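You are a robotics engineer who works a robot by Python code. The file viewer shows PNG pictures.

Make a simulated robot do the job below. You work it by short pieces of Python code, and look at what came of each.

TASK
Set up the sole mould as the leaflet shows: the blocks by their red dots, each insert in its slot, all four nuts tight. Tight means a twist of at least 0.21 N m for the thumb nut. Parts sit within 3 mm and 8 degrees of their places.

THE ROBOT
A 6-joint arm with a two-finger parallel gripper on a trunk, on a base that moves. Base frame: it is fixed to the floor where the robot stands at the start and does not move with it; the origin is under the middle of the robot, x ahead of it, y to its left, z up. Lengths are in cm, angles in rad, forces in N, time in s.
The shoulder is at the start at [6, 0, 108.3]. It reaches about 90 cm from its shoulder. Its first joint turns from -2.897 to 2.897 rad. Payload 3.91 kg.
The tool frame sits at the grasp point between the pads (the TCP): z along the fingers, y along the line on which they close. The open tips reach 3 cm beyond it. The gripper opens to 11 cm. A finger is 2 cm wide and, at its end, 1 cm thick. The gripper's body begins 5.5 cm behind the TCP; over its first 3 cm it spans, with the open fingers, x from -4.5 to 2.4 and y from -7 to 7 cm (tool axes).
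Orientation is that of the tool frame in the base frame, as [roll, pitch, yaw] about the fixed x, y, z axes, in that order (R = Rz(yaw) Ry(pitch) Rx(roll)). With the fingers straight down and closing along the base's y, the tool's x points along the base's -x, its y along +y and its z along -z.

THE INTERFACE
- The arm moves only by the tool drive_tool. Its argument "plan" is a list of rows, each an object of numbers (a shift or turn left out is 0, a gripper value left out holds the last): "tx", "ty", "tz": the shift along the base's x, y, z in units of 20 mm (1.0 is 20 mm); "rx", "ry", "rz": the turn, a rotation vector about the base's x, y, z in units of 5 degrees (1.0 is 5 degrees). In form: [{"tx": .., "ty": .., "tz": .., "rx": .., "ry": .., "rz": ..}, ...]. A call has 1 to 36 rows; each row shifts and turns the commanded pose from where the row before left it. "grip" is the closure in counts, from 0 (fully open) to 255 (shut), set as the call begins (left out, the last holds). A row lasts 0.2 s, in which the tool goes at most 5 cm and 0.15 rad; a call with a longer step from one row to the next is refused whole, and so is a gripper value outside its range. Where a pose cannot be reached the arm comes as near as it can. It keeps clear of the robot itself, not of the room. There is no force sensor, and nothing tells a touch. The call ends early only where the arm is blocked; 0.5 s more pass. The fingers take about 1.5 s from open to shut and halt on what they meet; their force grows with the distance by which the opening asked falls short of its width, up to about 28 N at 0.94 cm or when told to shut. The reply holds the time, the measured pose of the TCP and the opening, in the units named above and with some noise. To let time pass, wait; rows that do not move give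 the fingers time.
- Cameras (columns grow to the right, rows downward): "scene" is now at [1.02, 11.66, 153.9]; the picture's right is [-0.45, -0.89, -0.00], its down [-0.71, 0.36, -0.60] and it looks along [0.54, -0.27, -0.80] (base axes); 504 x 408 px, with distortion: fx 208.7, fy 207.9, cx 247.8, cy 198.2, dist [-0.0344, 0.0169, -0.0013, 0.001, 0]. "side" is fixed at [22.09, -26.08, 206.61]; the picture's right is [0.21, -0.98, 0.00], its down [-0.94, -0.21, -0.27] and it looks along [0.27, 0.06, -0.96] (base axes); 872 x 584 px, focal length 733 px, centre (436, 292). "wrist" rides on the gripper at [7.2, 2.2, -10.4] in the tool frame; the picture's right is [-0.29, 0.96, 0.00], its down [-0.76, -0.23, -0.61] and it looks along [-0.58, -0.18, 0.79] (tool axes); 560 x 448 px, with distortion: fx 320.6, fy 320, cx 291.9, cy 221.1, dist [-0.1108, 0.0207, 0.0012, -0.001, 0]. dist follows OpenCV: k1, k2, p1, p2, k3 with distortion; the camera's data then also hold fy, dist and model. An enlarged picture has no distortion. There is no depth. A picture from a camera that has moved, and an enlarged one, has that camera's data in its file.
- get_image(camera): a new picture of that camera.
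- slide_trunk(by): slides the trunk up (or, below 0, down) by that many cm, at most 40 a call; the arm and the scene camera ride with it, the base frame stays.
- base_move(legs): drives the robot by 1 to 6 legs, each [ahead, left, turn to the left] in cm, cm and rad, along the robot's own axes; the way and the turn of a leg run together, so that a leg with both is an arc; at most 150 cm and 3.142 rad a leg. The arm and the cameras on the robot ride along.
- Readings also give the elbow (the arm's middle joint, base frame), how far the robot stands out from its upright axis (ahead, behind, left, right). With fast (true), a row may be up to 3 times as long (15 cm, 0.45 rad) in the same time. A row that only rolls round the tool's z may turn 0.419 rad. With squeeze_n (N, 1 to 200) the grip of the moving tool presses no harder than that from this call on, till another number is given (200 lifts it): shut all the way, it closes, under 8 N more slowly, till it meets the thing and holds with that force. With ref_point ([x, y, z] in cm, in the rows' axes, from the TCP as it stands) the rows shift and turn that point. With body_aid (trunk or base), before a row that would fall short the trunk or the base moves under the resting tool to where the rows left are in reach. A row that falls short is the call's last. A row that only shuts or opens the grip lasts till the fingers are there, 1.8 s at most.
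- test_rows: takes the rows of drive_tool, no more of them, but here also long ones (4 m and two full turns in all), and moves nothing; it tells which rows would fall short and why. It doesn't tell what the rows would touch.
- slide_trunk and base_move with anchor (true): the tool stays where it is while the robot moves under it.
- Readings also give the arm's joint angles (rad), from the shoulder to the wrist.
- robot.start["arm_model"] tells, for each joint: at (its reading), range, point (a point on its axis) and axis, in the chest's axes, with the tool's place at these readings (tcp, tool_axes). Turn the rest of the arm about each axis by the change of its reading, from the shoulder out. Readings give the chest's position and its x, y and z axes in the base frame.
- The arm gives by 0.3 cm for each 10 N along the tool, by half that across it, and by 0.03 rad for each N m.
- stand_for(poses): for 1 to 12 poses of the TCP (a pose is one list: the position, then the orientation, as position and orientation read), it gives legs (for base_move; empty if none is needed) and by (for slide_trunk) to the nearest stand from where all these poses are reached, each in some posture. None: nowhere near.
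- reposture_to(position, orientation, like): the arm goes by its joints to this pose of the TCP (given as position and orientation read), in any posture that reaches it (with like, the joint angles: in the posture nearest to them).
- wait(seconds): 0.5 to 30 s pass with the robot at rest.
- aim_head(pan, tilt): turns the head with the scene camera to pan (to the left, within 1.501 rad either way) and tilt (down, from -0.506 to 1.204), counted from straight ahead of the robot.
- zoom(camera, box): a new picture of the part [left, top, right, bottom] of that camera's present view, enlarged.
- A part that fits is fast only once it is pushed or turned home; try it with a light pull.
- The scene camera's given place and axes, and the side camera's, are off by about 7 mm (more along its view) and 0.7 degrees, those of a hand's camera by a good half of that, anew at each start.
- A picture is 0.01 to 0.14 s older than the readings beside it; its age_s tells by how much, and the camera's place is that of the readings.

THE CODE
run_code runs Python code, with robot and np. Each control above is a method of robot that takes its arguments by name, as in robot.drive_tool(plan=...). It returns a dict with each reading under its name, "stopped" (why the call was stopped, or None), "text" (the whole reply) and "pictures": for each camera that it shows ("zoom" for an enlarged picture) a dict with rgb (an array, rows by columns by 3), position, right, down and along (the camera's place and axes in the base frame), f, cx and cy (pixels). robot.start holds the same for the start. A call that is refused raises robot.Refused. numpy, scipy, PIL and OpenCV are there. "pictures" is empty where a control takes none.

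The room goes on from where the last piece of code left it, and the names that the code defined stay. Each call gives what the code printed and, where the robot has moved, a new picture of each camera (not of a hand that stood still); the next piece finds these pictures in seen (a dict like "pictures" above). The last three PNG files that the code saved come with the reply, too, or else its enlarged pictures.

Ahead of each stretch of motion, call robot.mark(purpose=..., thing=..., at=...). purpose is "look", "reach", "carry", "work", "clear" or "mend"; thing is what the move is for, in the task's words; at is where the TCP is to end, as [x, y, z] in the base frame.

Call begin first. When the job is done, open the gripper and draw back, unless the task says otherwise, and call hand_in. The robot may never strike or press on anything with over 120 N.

Request:
begin()

```text
The code runs in /workdir/runs/start0.
time_s: 0.0
position: [0.29, -40.23, 113.09]
orientation: [3.14, 0.0, 3.14]
finger_gap: 11.02
joint angles: [1.717, 0.318, 0.0, 1.473, 0.0, 1.353, -1.717]
elbow: [4.94, -8.35, 143.8]
trunk travel left (down, up): [-52.3, 6.7]
robot x, y, heading: [-0.13, 0.07, -0.001]
stands out: [29.6, 29.6, 29.6, 47.3]
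chest position: [-0.07, -0.2, 108.16]
chest axes: [[1.0, 0.0, 0.0004], [0.0, 1.0, 0.0004], [-0.0004, -0.0004, 1.0]]
head pan, tilt: [-0.466, 0.923]
at 0 s; pictures: scene, wrist, side
```

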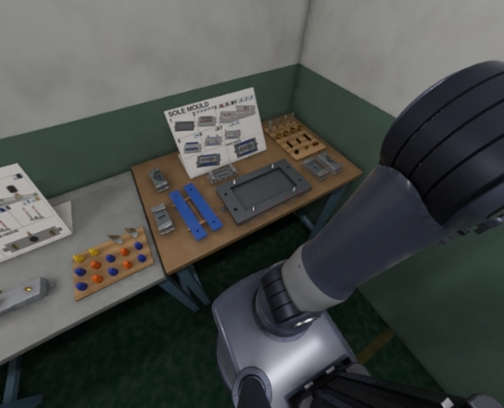

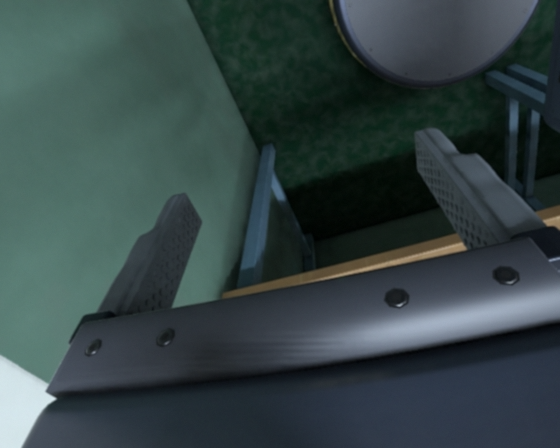

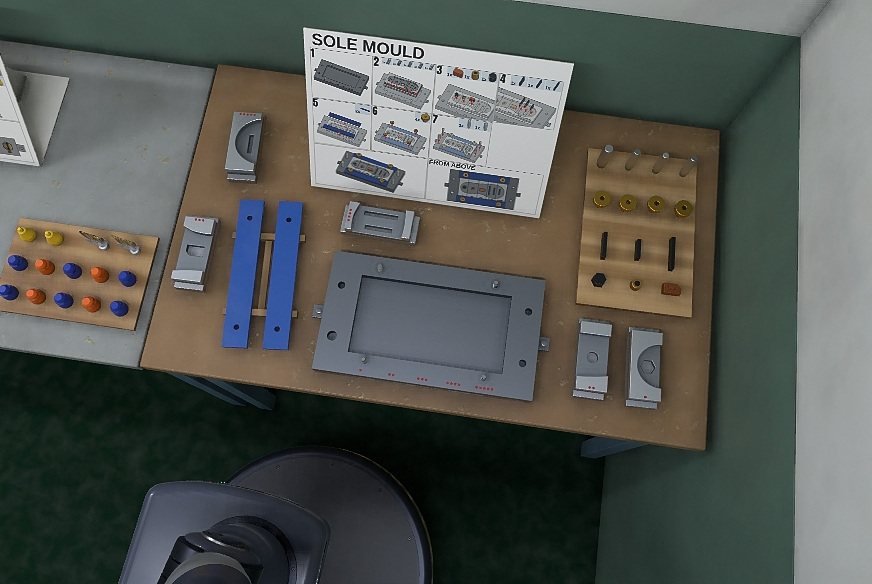

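```python
from PIL import Image
import cv2, json
print(robot.start.keys())
print(robot.start['arm_model'])
for k,v in robot.start['pictures'].items():
    print(k,{a:b for a,b in v.items() if a!='rgb'})
def save(p,name,scale=1):
    im=Image.fromarray(p['rgb'] if isinstance(p,dict) else p)
    if scale!=1: im=im.resize((int(im.width*scale),int(im.height*scale)),Image.LANCZOS)
    im.save(name)
def zoom(cam,box,name=None,scale=1):
    r=robot.zoom(camera=cam,box=box)
    p=r['pictures']['zoom']
    if name: save(p,name,scale)
    return p
z=zoom('side',[295,20,585,225],'a.png')
print({a:b for a,b in z.items() if a!='rgb'}, z['rgb'].shape)
z=zoom('side',[300,40,445,140],'b.png')
z=zoom('side',[425,55,570,155],'c.png')
```

```text
dict_keys(['stopped', 'text', 'time_s', 'position', 'orientation', 'finger_gap', 'joint angles', 'elbow', 'trunk travel left (down, up)', 'robot x, y, heading', 'stands out', 'chest position', 'chest axes', 'head pan, tilt', 'pictures', 'arm_model'])
{'at': [1.71758, 0.3173, 0.0, 1.47236, -0.00017, 1.35193, -1.7174], 'range': [[-2.86234, 2.86234], [-1.46608, 2.05949], [0.0, 0.0], [0.03491, 2.6529], [-2.86234, 2.86234], [-2.00713, 2.00713], [-3.00197, 3.00197]], 'point': [[6.04, 0.03, -16.55], [6.04, 0.04, 0.01], [5.55, -3.33, 10.39], [4.81, -8.37, 35.54], [3.37, -18.11, 30.28], [0.11, -40.17, 25.32], [0.11, -40.17, 18.32]], 'axis': [[-0.0004, -0.0004, -1.0], [0.9893, -0.1462, -0.0003], [0.0, 0.0, 0.0], [0.9893, -0.1462, -0.0003], [-0.1428, -0.9657, -0.2168], [0.9893, -0.1462, -0.0004], [-0.0005, -0.0003, -1.0]], 'slides': [False, False, False, False, False, False, False], 'tcp': [0.1, -40.18, 4.82], 'tool_axes': [[-1.0, 0.0, 0.0005], [0.0, 1.0, -0.0003], [-0.0005, -0.0003, -1.0]]}
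scene {'position': array([  1.02,  11.66, 153.9 ]), 'right': array([-4.495e-01, -8.933e-01, -5.000e-04]), 'down': array([-0.7118,  0.3585, -0.604 ]), 'along': array([ 0.5397, -0.2712, -0.797 ]), 'f': 208.7, 'cx': 247.8, 'cy': 198.2, 'fy': 207.9, 'dist': array([-0.0344,  0.0169, -0.0013,  0.001 ,  0.    ]), 'model': 'radial', 'age_s': 0.132}
wrist {'position': array([ -7.29, -37.98, 123.54]), 'right': array([2.904e-01, 9.569e-01, 1.000e-04]), 'down': array([ 0.7595, -0.2305,  0.6083]), 'along': array([ 0.5822, -0.1767, -0.7936]), 'f': 320.6, 'cx': 291.9, 'cy': 221.1, 'fy': 320.0, 'dist': array([-0.1108,  0.0207,  0.0012, -0.001 ,  0.    ]), 'model': 'radial', 'age_s': 0.13}
side {'position': array([ 22.09, -26.08, 206.61]), 'right': array([ 0.2141, -0.9768,  0.    ]), 'down': array([-0.9393, -0.2059, -0.2744]), 'along': array([ 0.2681,  0.0587, -0.9616]), 'f': 733.1, 'cx': 436.0, 'cy': 292.0, 'age_s': 0.109}
{'position': array([ 22.09, -26.08, 206.61]), 'right': array([ 0.2141, -0.9768,  0.    ]), 'down': array([-0.9393, -0.2059, -0.2744]), 'along': array([ 0.2681,  0.0587, -0.9616]), 'f': 2088.6, 'cx': 424.6, 'cy': 774.9, 'age_s': 0.109} (584, 872, 3)
at 0 s; pictures: a.png, b.png, c.png
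```

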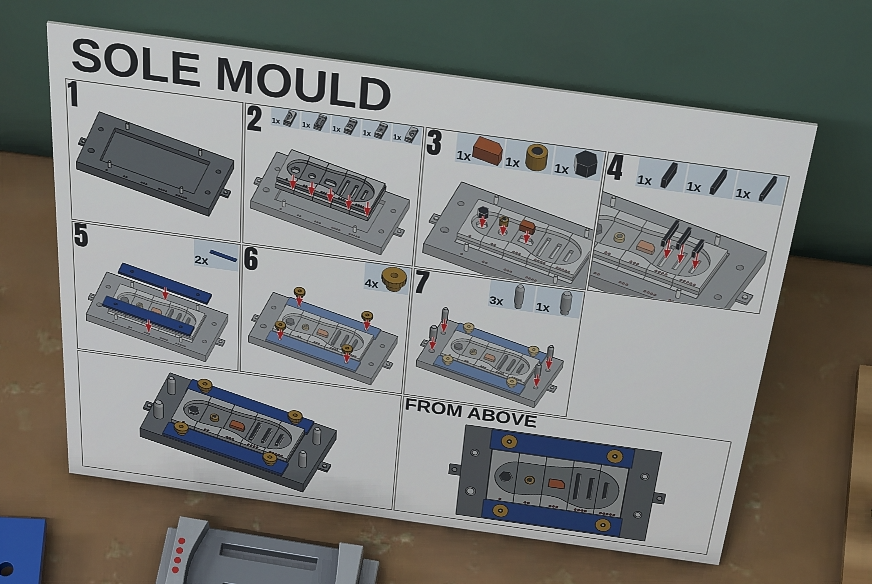

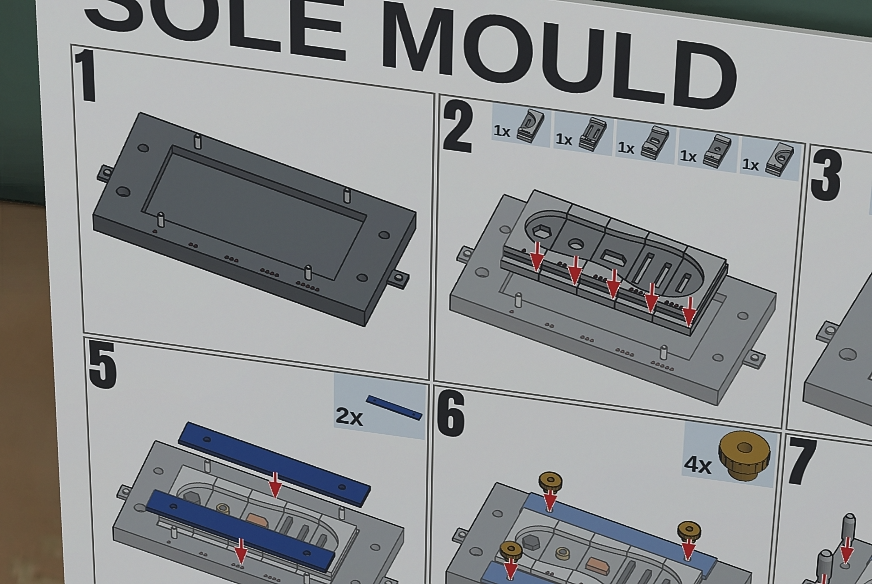

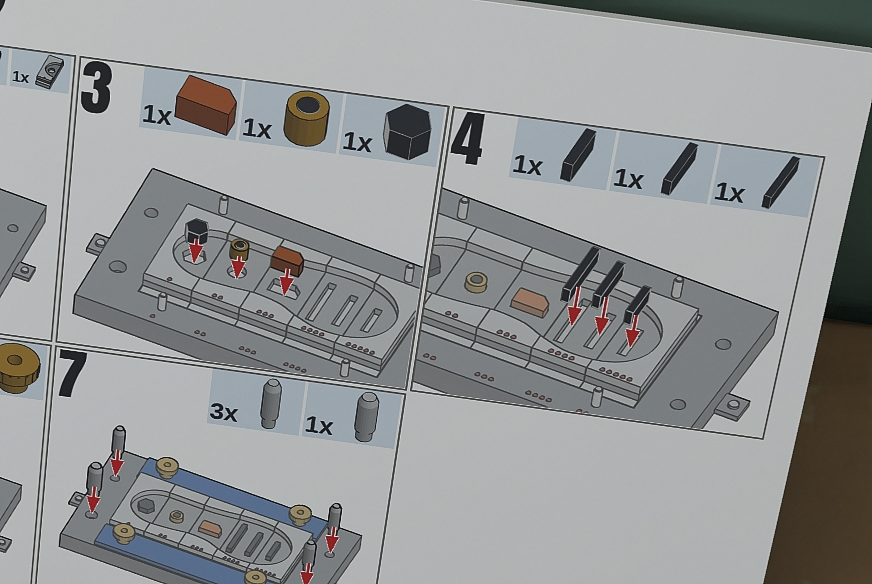

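```python
z=zoom('side',[305,95,435,195],'a.png')
z=zoom('side',[420,105,550,215],'b.png')
z=zoom('side',[435,160,535,215],'c.png')
```

```text
at 0 s; pictures: a.png, b.png, c.png
```

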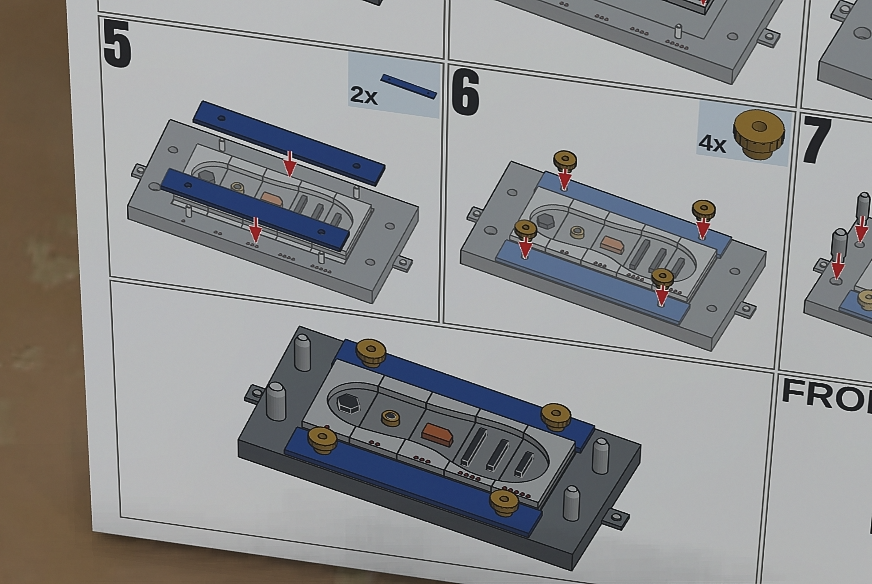

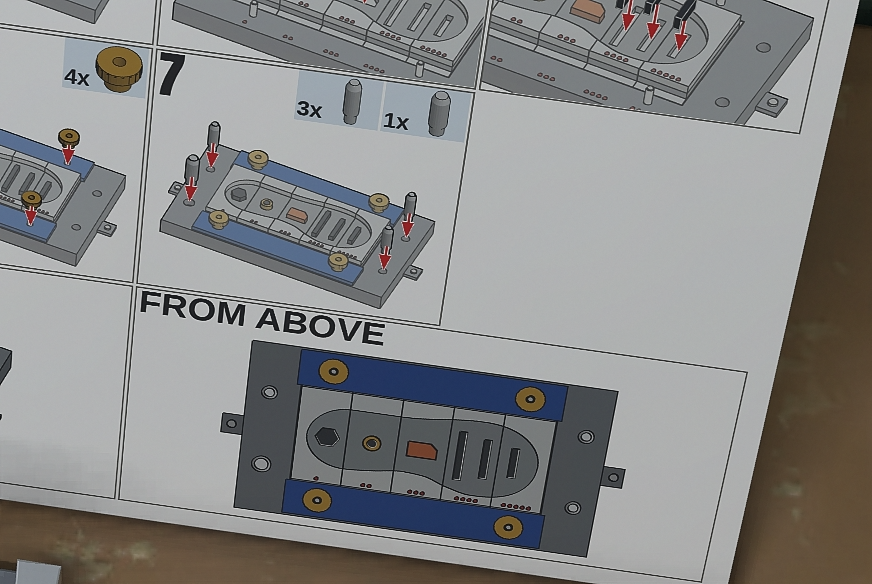

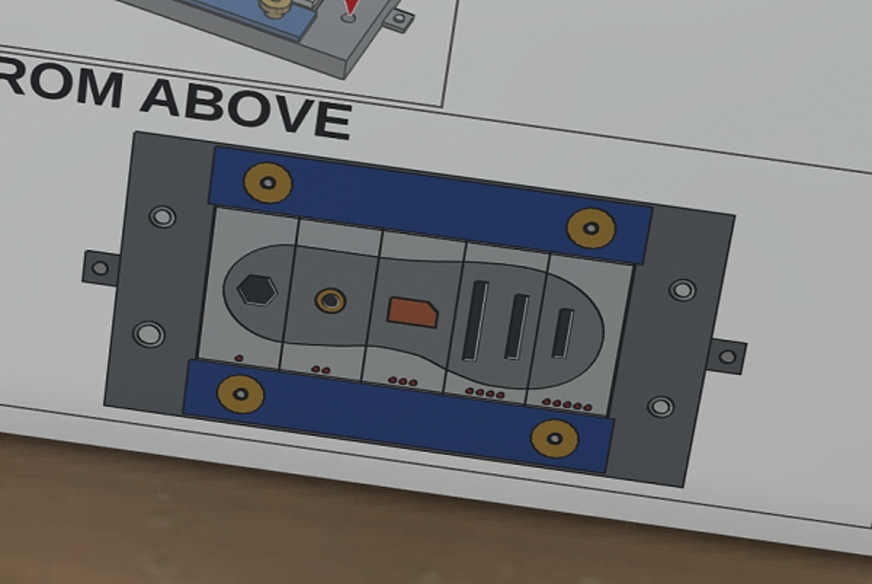

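```python
z=zoom('side',[300,240,560,410],'a.png')
z=zoom('side',[560,130,720,325],'b.png')
z=zoom('side',[550,305,690,415],'c.png')
```

```text
at 0 s; pictures: a.png, b.png, c.png
```

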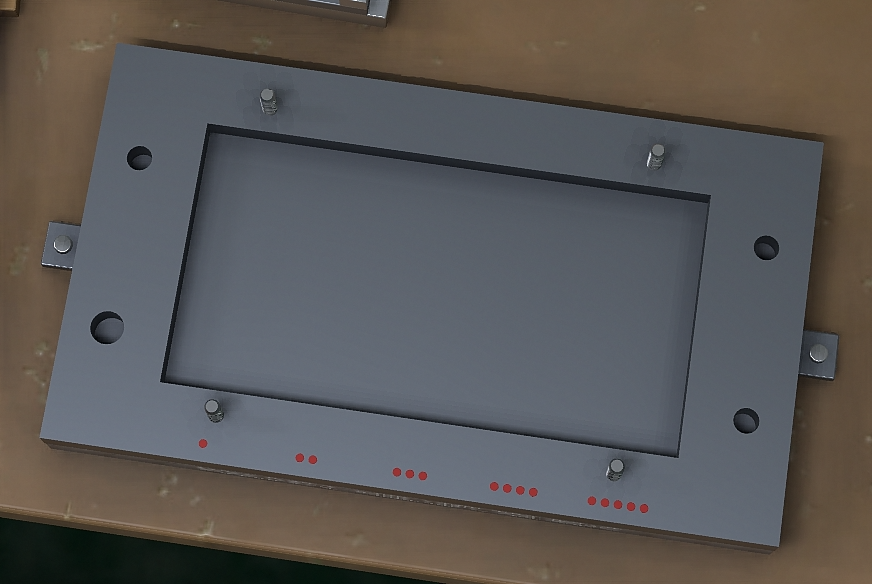

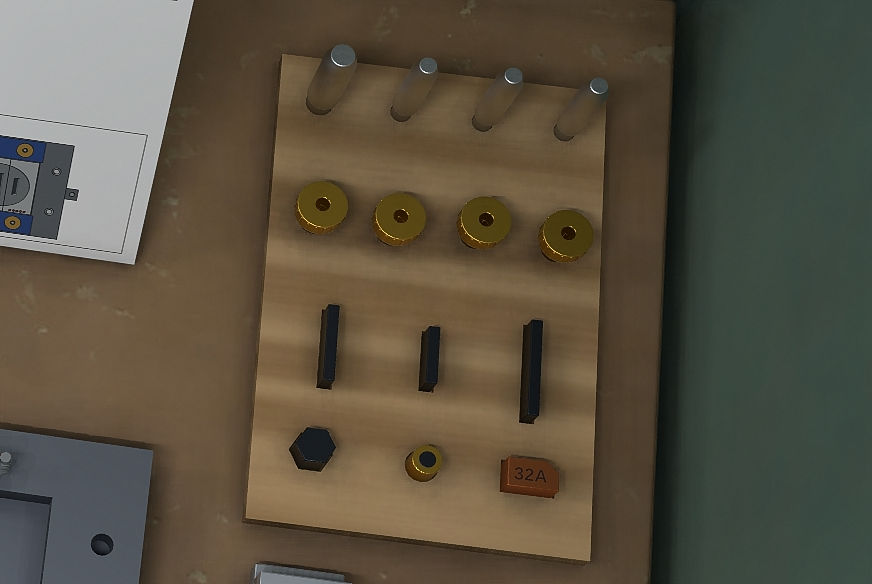

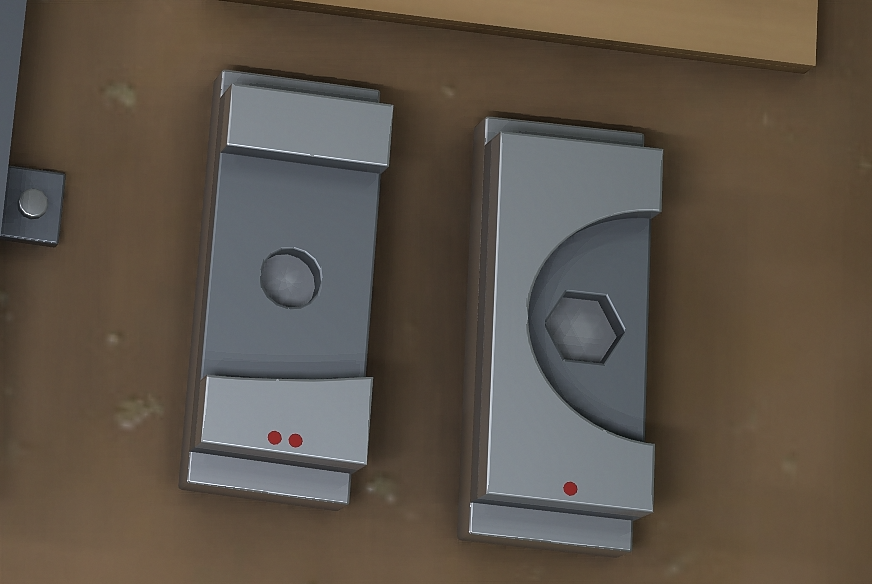

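```python
z=zoom('side',[160,185,330,360],'a.png')
z=zoom('side',[190,100,310,190],'b.png')
z=zoom('side',[320,185,440,260],'c.png')
```

```text
at 0 s; pictures: a.png, b.png, c.png
```

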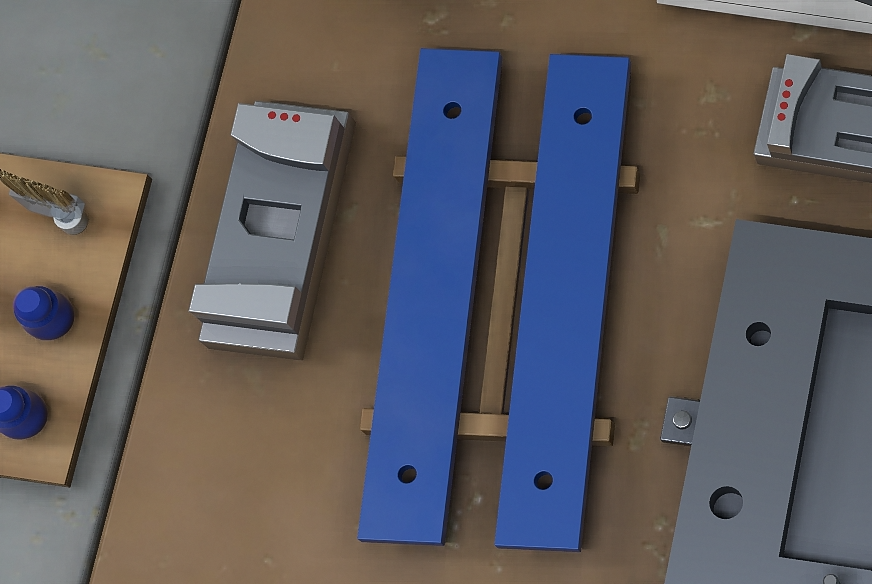

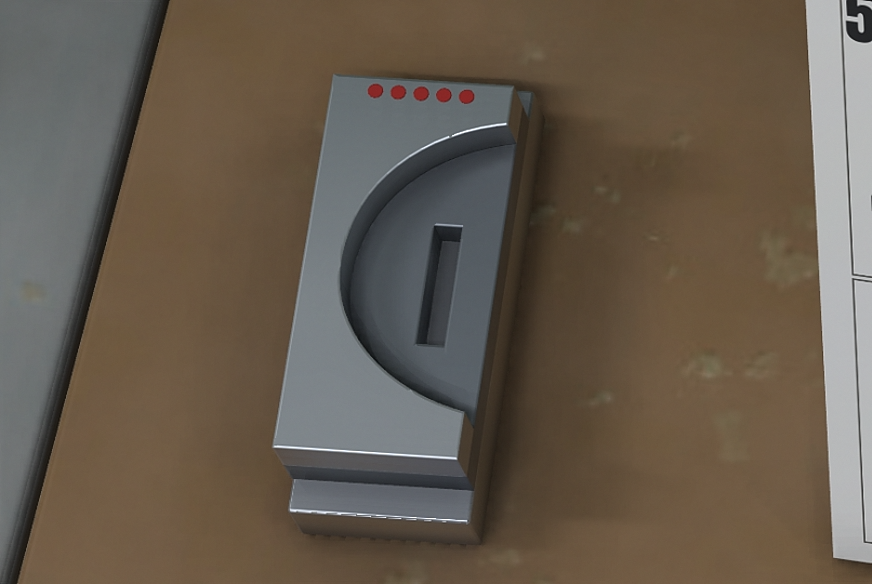

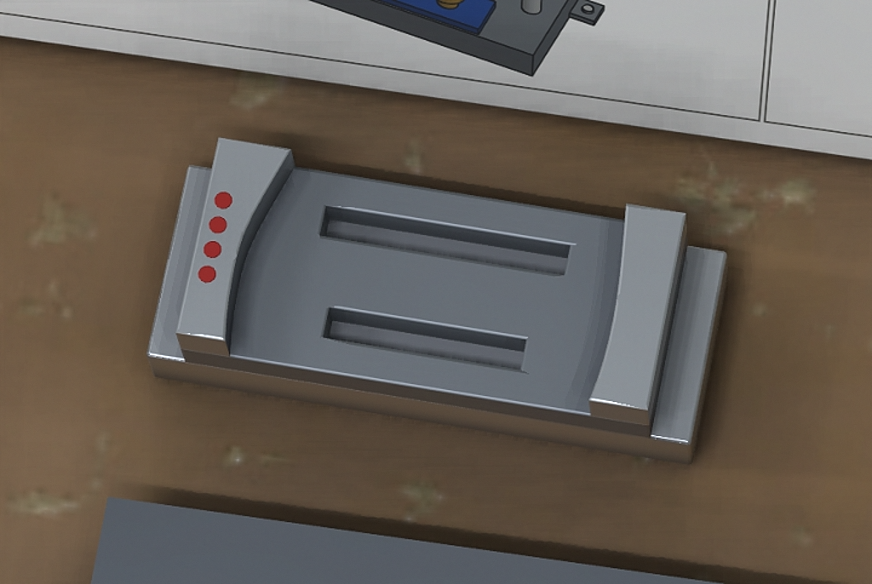

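```python
z1=zoom('scene',[205,145,325,235],'a.png')
z2=zoom('scene',[255,105,355,190],'b.png')
z3=zoom('scene',[135,150,245,250],'c.png')
for z in (z1,z2,z3): print({a:b for a,b in z.items() if a!='rgb'}, z['rgb'].shape)
```

```text
{'position': array([  1.02,  11.66, 153.9 ]), 'right': array([-4.495e-01, -8.933e-01, -5.000e-04]), 'down': array([-0.7118,  0.3585, -0.604 ]), 'along': array([ 0.5397, -0.2712, -0.797 ]), 'f': 872.3, 'cx': 179.6, 'cy': 238.4, 'age_s': 0.132} (408, 504, 3)
{'position': array([  1.02,  11.66, 153.9 ]), 'right': array([-4.495e-01, -8.933e-01, -5.000e-04]), 'down': array([-0.7118,  0.3585, -0.604 ]), 'along': array([ 0.5397, -0.2712, -0.797 ]), 'f': 989.0, 'cx': -21.6, 'cy': 447.2, 'age_s': 0.132} (408, 504, 3)
{'position': array([  1.02,  11.66, 153.9 ]), 'right': array([-4.495e-01, -8.933e-01, -5.000e-04]), 'down': array([-0.7118,  0.3585, -0.604 ]), 'along': array([ 0.5397, -0.2712, -0.797 ]), 'f': 839.4, 'cx': 487.2, 'cy': 196.0, 'age_s': 0.132} (408, 504, 3)
at 0 s; pictures: a.png, b.png, c.png
```

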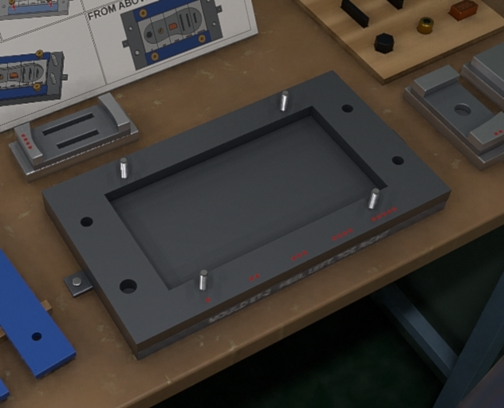

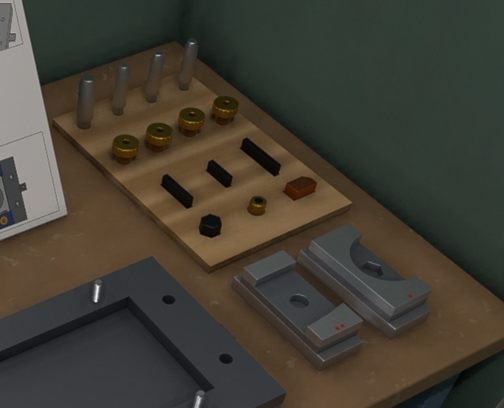

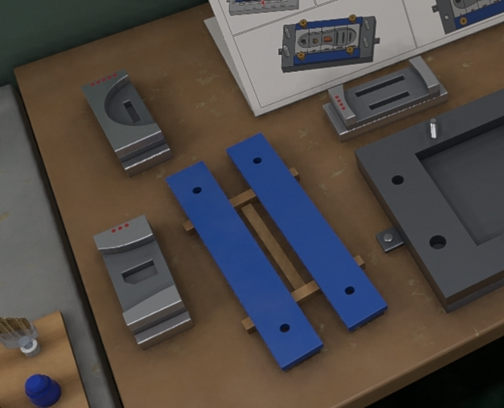

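```python
import time
def camR(p): return np.array([p['right'],p['down'],p['along']],float)
def ortho_R(R):
    U,S,Vt=np.linalg.svd(R); return U@Vt
def proj(p,X):
    X=np.asarray(X,float); c=(X-p['position'])@ortho_R(camR(p)).T
    x=c[...,0]/c[...,2]; y=c[...,1]/c[...,2]
    if 'dist' in p and p['dist'] is not None:
        k1,k2,p1,p2,k3=p['dist']; r2=x*x+y*y; s=1+k1*r2+k2*r2**2+k3*r2**3
        x,y=x*s+2*p1*x*y+p2*(r2+2*x*x), y*s+p1*(r2+2*y*y)+2*p2*x*y
    return np.stack([p['f']*x+p['cx'],p.get('fy',p['f'])*y+p['cy']],-1)
def ray(p,uv):
    uv=np.asarray(uv,float)
    x=(uv[...,0]-p['cx'])/p['f']; y=(uv[...,1]-p['cy'])/p.get('fy',p['f'])
    if 'dist' in p and p['dist'] is not None:
        k1,k2,p1,p2,k3=p['dist']; x0,y0=x,y
        for i in range(20):
            r2=x*x+y*y; s=1+k1*r2+k2*r2**2+k3*r2**3
            x,y=(x0-(2*p1*x*y+p2*(r2+2*x*x)))/s,(y0-(p1*(r2+2*y*y)+2*p2*x*y))/s
    d=np.stack([x,y,np.ones_like(x)],-1)@ortho_R(camR(p))
    return d/np.linalg.norm(d,axis=-1,keepdims=True)
def onz(p,uv,z):
    d=ray(p,uv); t=(z-p['position'][2])/d[...,2]
    return p['position']+d*t[...,None]
def tri(obs):
    A=np.zeros((3,3)); b=np.zeros(3)
    for p,uv in obs:
        d=ray(p,uv); M=np.eye(3)-np.outer(d,d); A+=M; b+=M@p['position']
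    X=np.linalg.solve(A,b)
    res=[np.linalg.norm(np.cross(X-p['position'],ray(p,uv))) for p,uv in obs]
    return X,res
def mosaic(cam,box,W,H,S=6,base=None):
    # base: plain picture dict; result: pinhole picture at S times
    tw,th=W/S*0.98,H/S*0.98
    nx=int(np.ceil((box[2]-box[0])/(tw*0.8))); ny=int(np.ceil((box[3]-box[1])/(th*0.8)))
    tiles=[]
    for cy in np.linspace(box[1]+th*0.4,box[3]-th*0.4,ny):
        for cx in np.linspace(box[0]+tw*0.4,box[2]-tw*0.4,nx):
            b=[cx-tw/2,cy-th/2,cx+tw/2,cy+th/2]
            dx=max(0,-b[0])-max(0,b[2]-W); dy=max(0,-b[1])-max(0,b[3]-H)
            b=[int(round(b[0]+dx)),int(round(b[1]+dy)),int(round(b[2]+dx)),int(round(b[3]+dy))]
            tiles.append(robot.zoom(camera=cam,box=b)['pictures']['zoom'])
    f=np.median([t['f'] for t in tiles])
    x0=min(-t['cx']/t['f'] for t in tiles); x1=max((W-t['cx'])/t['f'] for t in tiles)
    y0=min(-t['cy']/t['f'] for t in tiles); y1=max((H-t['cy'])/t['f'] for t in tiles)
    w=int((x1-x0)*f); h=int((y1-y0)*f); cx=-x0*f; cy=-y0*f
    acc=np.zeros((h,w,3),np.float32); wt=np.zeros((h,w),np.float32)
    yy,xx=np.mgrid[0:H,0:W]; m=(np.minimum(np.minimum(xx,W-1-xx),np.minimum(yy,H-1-yy)).astype(np.float32))**2
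    for t in tiles:
        s=f/t['f']; M=np.array([[s,0,cx-s*t['cx']],[0,s,cy-s*t['cy']]])
        mm=cv2.warpAffine(m,M,(w,h)); acc+=cv2.warpAffine(t['rgb'].astype(np.float32),M,(w,h),flags=cv2.INTER_CUBIC)*mm[...,None]; wt+=mm
    out={k:tiles[0][k] for k in ('position','right','down','along')}
    out.update(f=f,cx=cx,cy=cy,rgb=np.clip(acc/np.maximum(wt,1e-6)[...,None],0,255).astype(np.uint8))
    return out
t=time.time()
MS=mosaic('side',[150,90,720,430],872,584)
MC=mosaic('scene',[135,105,360,250],504,408)
print(time.time()-t, MS['rgb'].shape, MC['rgb'].shape, MS['f'],MC['f'])
save(MC,'a.png'); save(MS,'b.png',0.4)
print(robot.get_image(camera='side')['text'])
```

```text
72.66793870925903 (2190, 3646, 3) (971, 1471, 3) 4459.9 1253.7
taken
at 0 s; pictures: a.png, b.png
```

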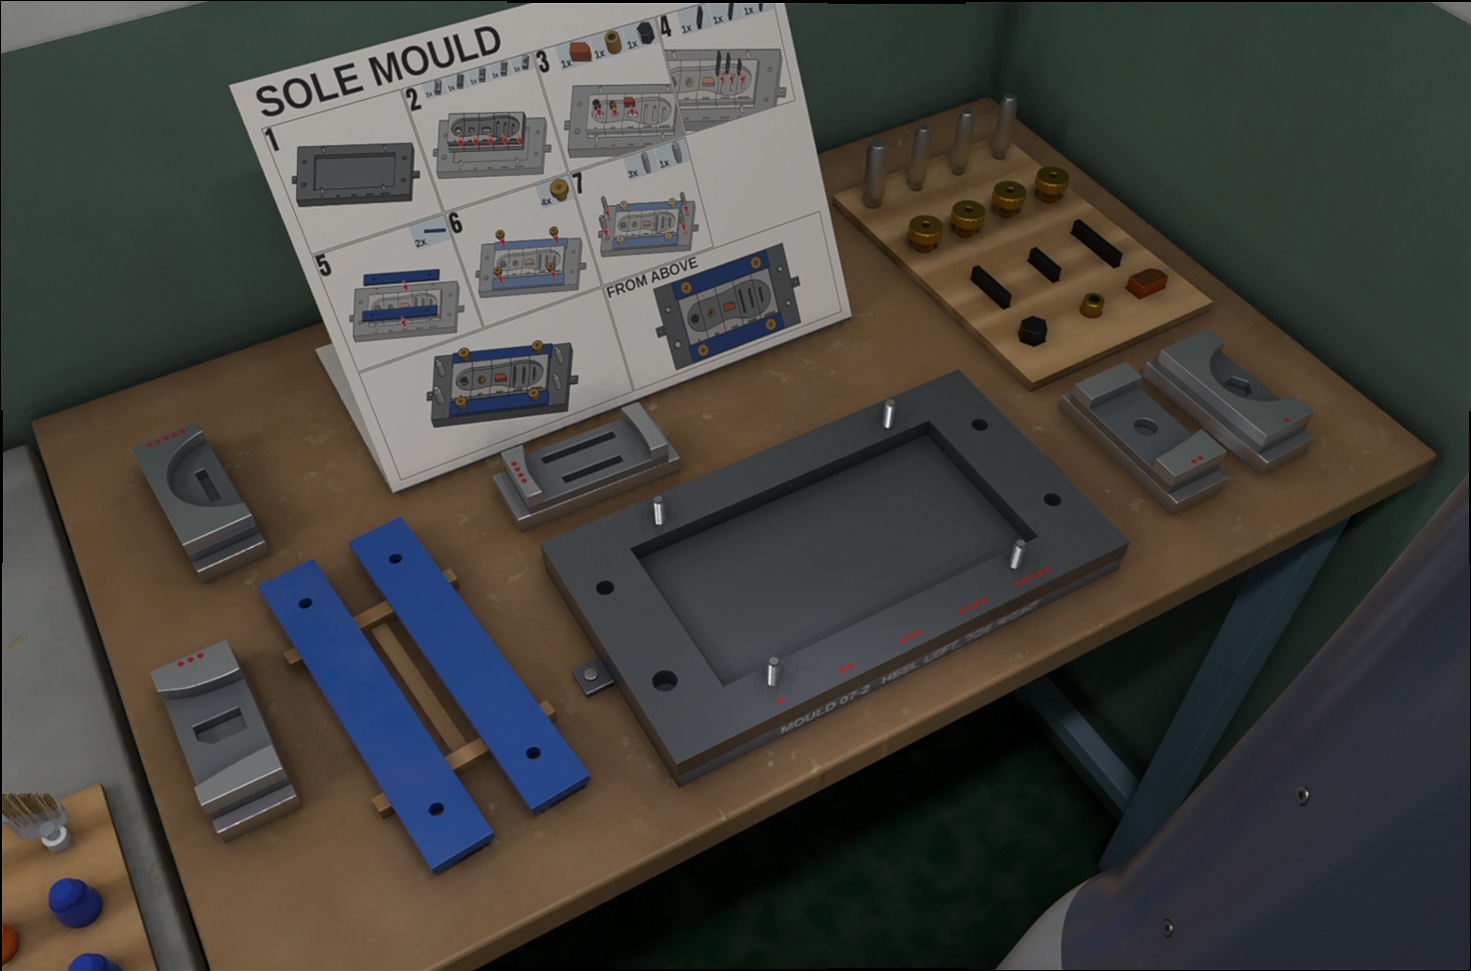

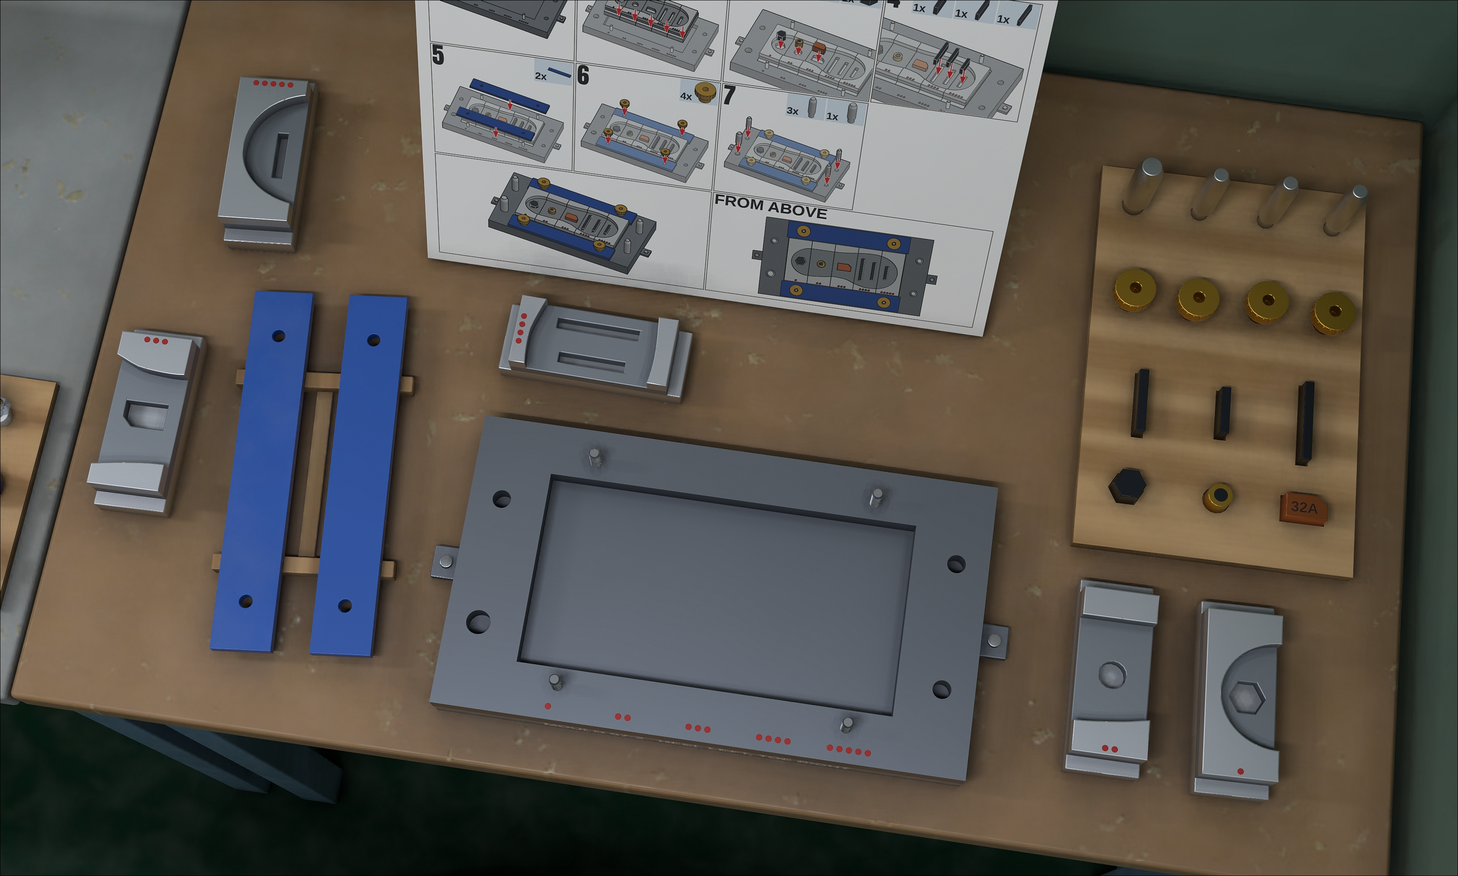

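```python
import pickle
pickle.dump((MS,MC),open('mos.pkl','wb'))
pairs={ # side (0.4 scale), scene
'f_FL':((486,416),(541,546)),'f_FR':((998,487),(959,371)),'f_NR':((966,780),(1129,541)),'f_NL':((430,702),(677,766)),
'p_FL':((551,474),(631,549)),'p_FR':((915,526),(930,421)),'p_NR':((892,715),(1038,537)),'p_NL':((517,660),(723,686)),
'h_FL':((501.5,498.5),(605,587.5)),'h_NL':((478,622),(665,680.5)),'h_FR':((956.5,564),(980,425)),'h_NR':((942,689.5),(1052,499.5)),
's_FL':((594,453),(657.5,499)),'s_FR':((877,494),(890,403)),'s_NL':((554,679),(773.5,660)),'s_NR':((847,723),(1020.5,543)),
'dot1':((548,706),(779,700)),
'barL_F':((278.5,336),(305,603)),'barL_N':((245.5,601),(436,809)),'barR_F':((373.5,340),(395,558.5)),'barR_N':((345,605.5),(533,753)),
'b1dot':((1240.5,771.5),(1287,420.5)),'b3dot':((156,340.5),(190.5,660)),'b5dot':((273,84),(166,438.5)),'b2dot':((1110,748.5),(1197,460)),'b4dot':((521.5,328),(519,472)),
'nut1':((1136,287),(925,226)),'nut2':((1199,297),(967,210)),'nut3':((1268,300),(1009,191)),'nut4':((1335,311),(1052,176)),
'pin1':((1152,167),(878,145)),'pin2':((1221,176),(923,128)),'pin3':((1290,184),(967,113)),'pin4':((1359,192),(1010,97)),
'bush':((1221,494),(1094,299)),'hex':((1130,483),(1033,324)),
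'trayNL':((1073,543),(1032,383)),'trayNR':((1353,577),(1213,301)),
'tabNL':((12,694),(215,985)),'tabFR':((1422,123),(992,97)),
'leafL':((429,258),(393,491)),'leafR':((983,335),(851,317)),
}
P0={}
for k,(a,b) in pairs.items():
    X,res=tri([(MS,np.array(a)/0.4),(MC,b)]); P0[k]=X
    print(k,X.round(2),np.round(res,2))
```

```text
f_FL [58.38 -0.84 86.96] [0.79 0.79]
f_FR [ 60.98 -37.13  86.44] [0.85 0.85]
f_NR [ 40.43 -38.39  86.44] [0.59 0.59]
f_NL [37.86 -2.04 87.04] [0.54 0.54]
p_FL [55.13 -6.34 87.14] [0.75 0.75]
p_FR [ 56.89 -31.91  86.77] [0.79 0.79]
p_NR [ 43.62 -32.76  86.55] [0.66 0.66]
p_NL [41.87 -7.12 87.12] [0.59 0.59]
h_FL [52.67 -3.39 87.25] [0.71 0.71]
h_NL [43.83 -3.92 87.28] [0.61 0.61]
h_FR [ 54.89 -35.19  86.63] [0.74 0.74]
h_NR [ 46.09 -35.73  86.56] [0.63 0.63]
s_FL [56.64 -9.22 89.37] [0.72 0.72]
s_FR [ 57.96 -28.81  89.01] [0.74 0.74]
s_NL [ 40.77 -10.18  89.44] [0.56 0.56]
s_NR [ 42.07 -29.77  89.06] [0.57 0.57]
dot1 [39.29 -9.88 87.08] [0.53 0.53]
barL_F [61.32 15.33 86.38] [0.81 0.81]
barL_N [42.02 12.21 86.5 ] [0.62 0.62]
barR_F [62.51  8.64 86.24] [0.8 0.8]
barR_N [43.21  5.51 86.26] [0.61 0.61]
b1dot [ 44.76 -56.33  86.66] [0.74 0.74]
b3dot [58.62 23.1  88.01] [0.83 0.83]
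b5dot [79.91 20.61 87.94] [0.99 0.99]
b2dot [ 44.46 -47.51  86.7 ] [0.68 0.68]
b4dot [65.15 -1.82 87.61] [0.81 0.81]
nut1 [ 77.83 -44.29  86.86] [0.94 0.94]
nut2 [ 78.02 -48.81  86.92] [0.9 0.9]
nut3 [ 78.81 -53.75  86.89] [0.97 0.97]
nut4 [ 79.   -58.57  86.87] [0.97 0.97]
pin1 [ 85.35 -43.48  90.75] [1.01 1.01]
pin2 [ 85.66 -48.34  90.86] [0.98 0.98]
pin3 [ 86.1  -53.26  90.76] [1.02 1.02]
pin4 [ 86.44 -58.12  90.87] [1.05 1.05]
bush [ 64.03 -52.65  85.73] [0.88 0.88]
hex [ 63.53 -46.19  85.81] [0.78 0.78]
trayNL [ 58.76 -43.13  84.45] [0.74 0.74]
trayNR [ 60.42 -62.85  84.42] [0.87 0.87]
tabNL [32.43 23.95 93.62] [0.66 0.66]
tabFR [ 96.92 -64.17  83.87] [1.33 1.33]
leafL [70.07  6.74 84.95] [0.81 0.81]
leafR [ 73.02 -34.31  84.03] [0.92 0.92]
at 0 s; pictures: none, as the robot has not moved
```

```python
r=robot.get_image(camera='side'); print({k:v for k,v in r.items() if k!='pictures'})
zs=zoom('side',[100,380,460,584],'a.png')
zc=zoom('scene',[170,230,400,408],'b.png',2)
zl=zoom('side',[500,380,860,584],'c.png')
print({a:b for a,b in zs.items() if a in('f','cx','cy')},{a:b for a,b in zc.items() if a in('f','cx','cy')})
D=[np.pi,0,np.pi]
for ps in ([[75,19.8,88],[49.5,-56,87],[71,-58,86],[44,-10,88]], [[86.4,-58,89],[42,-30,89],[41,-10,89]], [[75,19.8,88],[86.4,-58,89],[42,-30,89],[41,-10,89]]):
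    print(robot.stand_for(poses=[p+D for p in ps])['text'])
```

```text
{'stopped': None, 'text': 'taken', 'taken': ''}
{'f': 1775.8, 'cx': 813.9, 'cy': -123.3} {'f': 448.9, 'cx': 171.2, 'cy': -58.8}
legs: [[30.0, -22.5, 0.0]]
by: -20.0
legs: [[22.5, -37.5, 0.0], [0.0, 0.0, -0.262]]
by: -20.0
legs: [[37.5, -22.5, 0.0], [0.0, 0.0, 0.262]]
by: -30.0
at 0 s; pictures: scene, wrist, side, a.png, b.png, c.png
```

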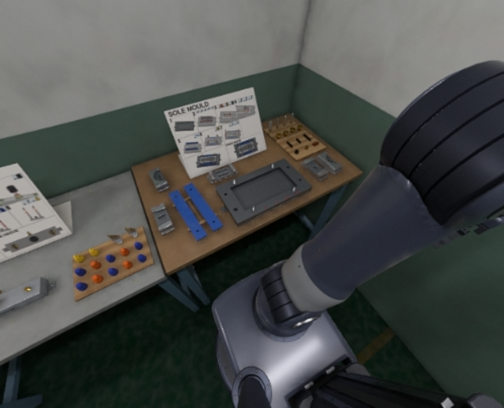

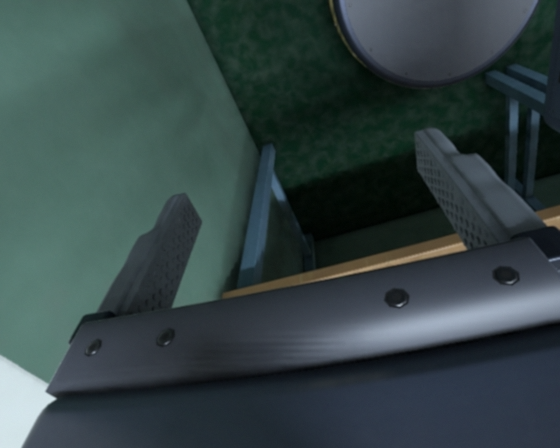

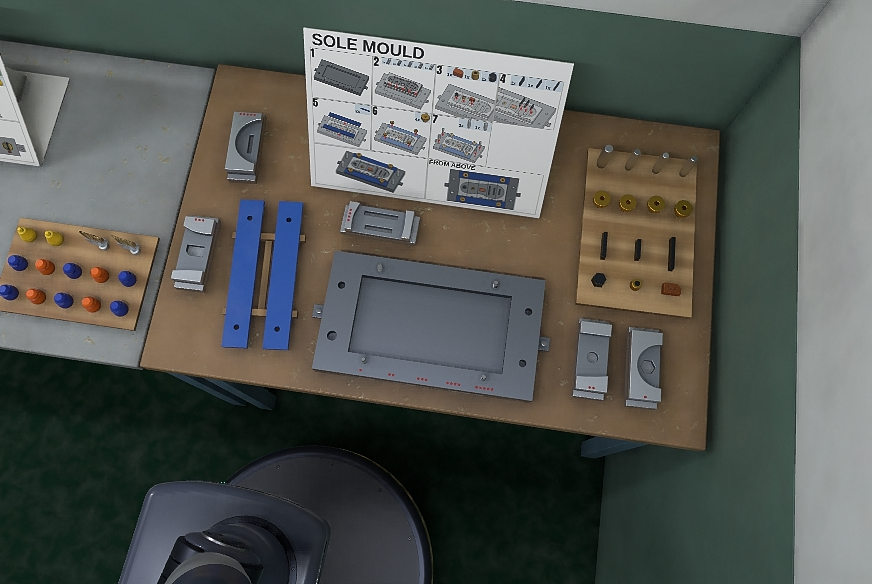

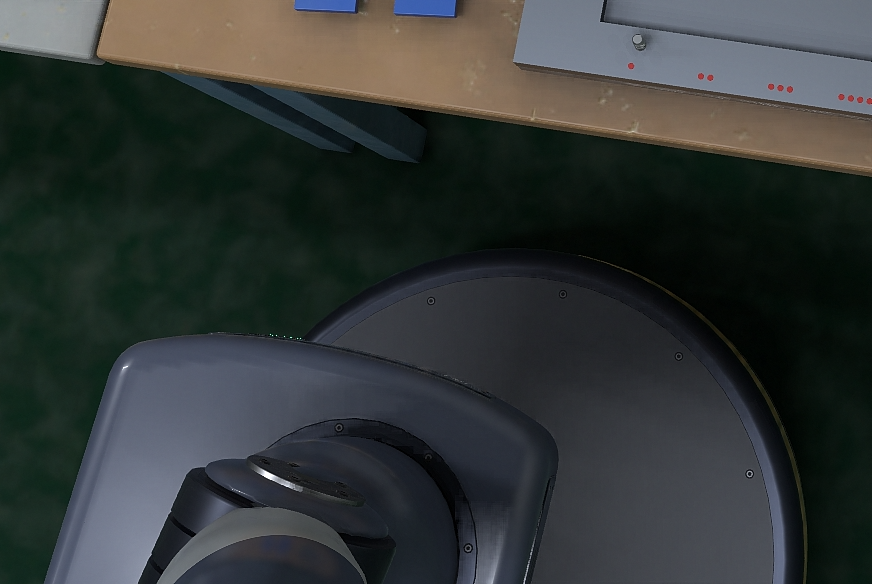

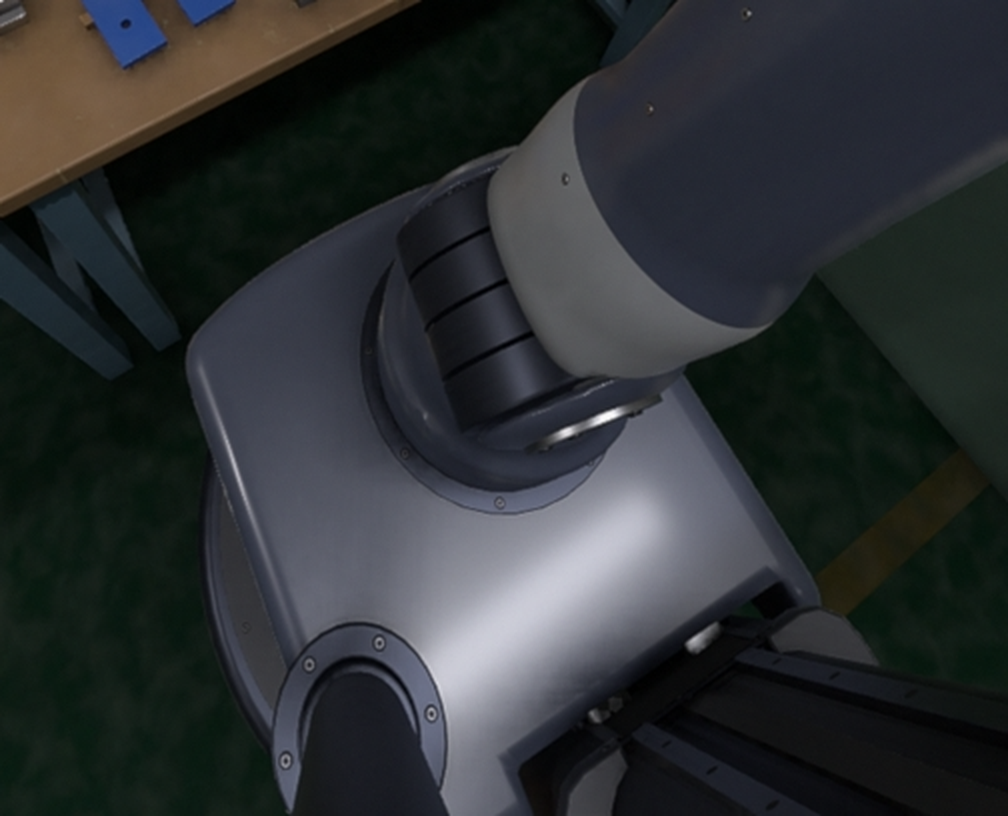

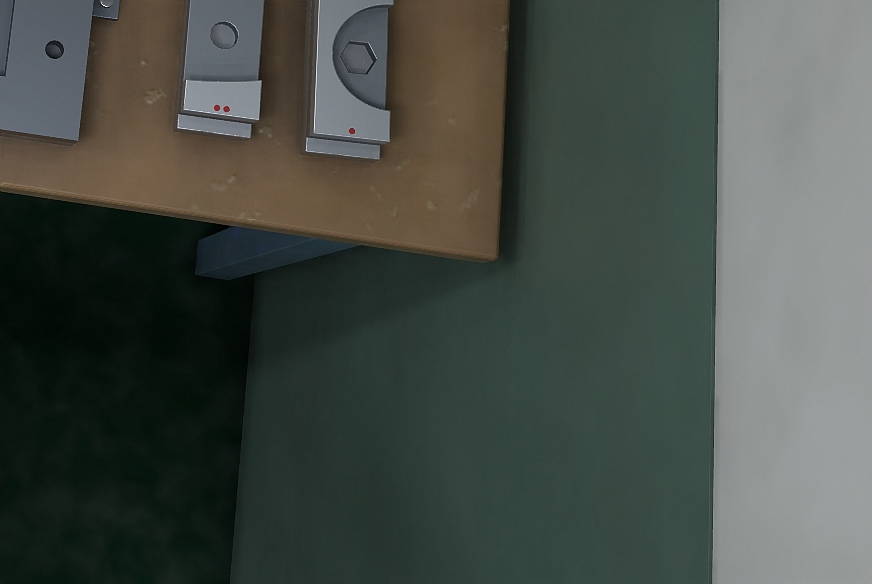

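```python
print('chest FL corner',tri([(zs,(125,368)),(zc,(196/2,358/2))]))
for z in (88,91.6):
    print(z,[onz(zs,uv,z).round(1) for uv in [(125,350),(220,333),(330,346),(430,374),(520,408),(556,445),(535,580),(48,580)]])
    print(z,[onz(zc,np.array(uv)/2,z).round(1) for uv in [(190,345),(300,245),(430,185),(690,375),(800,570),(360,720)]])
print('legs',[onz(zs,uv,0).round(1) for uv in [(420,162),(426,130),(352,152)]],[onz(zl,uv,0).round(1) for uv in [(196,275),(230,280),(198,240)]])
print('wall floor',[onz(zl,uv,0).round(1) for uv in [(254,285),(232,580)]])
print('table edge',[onz(zl,uv,84).round(1) for uv in [(0,192),(497,262),(509,0)]],[onz(zs,uv,84).round(1) for uv in [(98,62),(870,176)]])
print('base',[onz(zs,uv,25).round(1) for uv in [(510,250),(700,310),(805,560)]])
S0=robot.start['pictures']['side']
print('leaf top',tri([(S0,(303.5,28)),(MC,(230,85))]), )
print('leaf back foot',onz(MC,(316,349),84.3))
print('wall stripe', onz(S0,(800,36),100),onz(S0,(794,580),100))
```

```text
chest FL corner (array([13.8416773 , 15.22866714, 93.7366912 ]), [np.float64(0.14691495351510825), np.float64(0.14691495351509395)])
88 [array([14.6, 17.8, 88. ]), array([16.9, 12.1, 88. ]), array([17.7,  4.9, 88. ]), array([17.4, -1.8, 88. ]), array([16.6, -8. , 88. ]), array([ 14.9, -10.9,  88. ]), array([  6.8, -11.6,  88. ]), array([ 0.3, 18.1, 88. ])]
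88 [array([15.8, 15.5, 88. ]), array([18.3,  6.3, 88. ]), array([17.9, -4. , 88. ]), array([ -0.4, -12.9,  88. ]), array([-11.2, -12. ,  88. ]), array([-5.4, 13.9, 88. ])]
91.6 [array([14.8, 16.5, 91.6]), array([17.1, 11. , 91.6]), array([17.8,  4. , 91.6]), array([17.5, -2.6, 91.6]), array([16.8, -8.6, 91.6]), array([ 15.1, -11.3,  91.6]), array([  7.3, -12. ,  91.6]), array([ 1. , 16.7, 91.6])]
91.6 [array([15. , 15.3, 91.6]), array([17.4,  6.6, 91.6]), array([17. , -3.1, 91.6]), array([ -0.4, -11.5,  91.6]), array([-10.6, -10.7,  91.6]), array([-5.1, 13.8, 91.6])]
legs [array([36.4, 23.7,  0. ]), array([40.1, 24. ,  0. ]), array([35.8, 31.7,  0. ])] [array([ 42.2, -62.5,   0. ]), array([ 42.5, -66.4,   0. ]), array([ 46.1, -62.1,   0. ])]
wall floor [array([ 42.5, -69.1,   0. ]), array([ 11. , -71.6,   0. ])]
table edge [array([ 36.7, -33.7,  84. ]), array([ 39.2, -67.5,  84. ]), array([ 57.5, -66.2,  84. ])] [array([32.5, 27.3, 84. ]), array([ 36.3, -26.9,  84. ])]
base [array([28.1,  6.5, 25. ]), array([ 26.5, -13.5,  25. ]), array([  6. , -28.7,  25. ])]
leaf top (array([ 85.10113299,   7.61873901, 109.85732978]), [np.float64(1.0103535733822515), np.float64(1.0103535733822735)])
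leaf back foot [88.29817867  6.98244412 84.3       ]
wall stripe [108.58184512 -69.71900213 100.        ] [ 22.45046657 -75.84319945 100.        ]
at 0 s; pictures: none, as the robot has not moved
```

```python
def crop(p,box,s=1):
    x0,y0,x1,y1=[int(round(v)) for v in box]
    q={k:v for k,v in p.items() if k!='rgb'}
    M=np.array([[s,0,-x0*s],[0,s,-y0*s]],float)
    q['rgb']=cv2.warpAffine(p['rgb'],M,(int((x1-x0)*s),int((y1-y0)*s)),flags=cv2.INTER_CUBIC)
    q['f']=p['f']*s; q['cx']=(p['cx']-x0)*s; q['cy']=(p['cy']-y0)*s
    if 'fy' in p: q['fy']=p['fy']*s
    return q
def bright(img,g=0.7):
    return (255*(img/255.0)**g).astype(np.uint8)
c1=crop(MC,(1050,320,1330,520),4); save(bright(c1['rgb']),'a.png')
c2=crop(MC,(120,400,330,860),2.5); save(bright(c2['rgb']),'b.png')
zw=zoom('wrist',[390,110,560,260],'c.png',1.5)
```

```text
at 0 s; pictures: a.png, b.png, c.png
```

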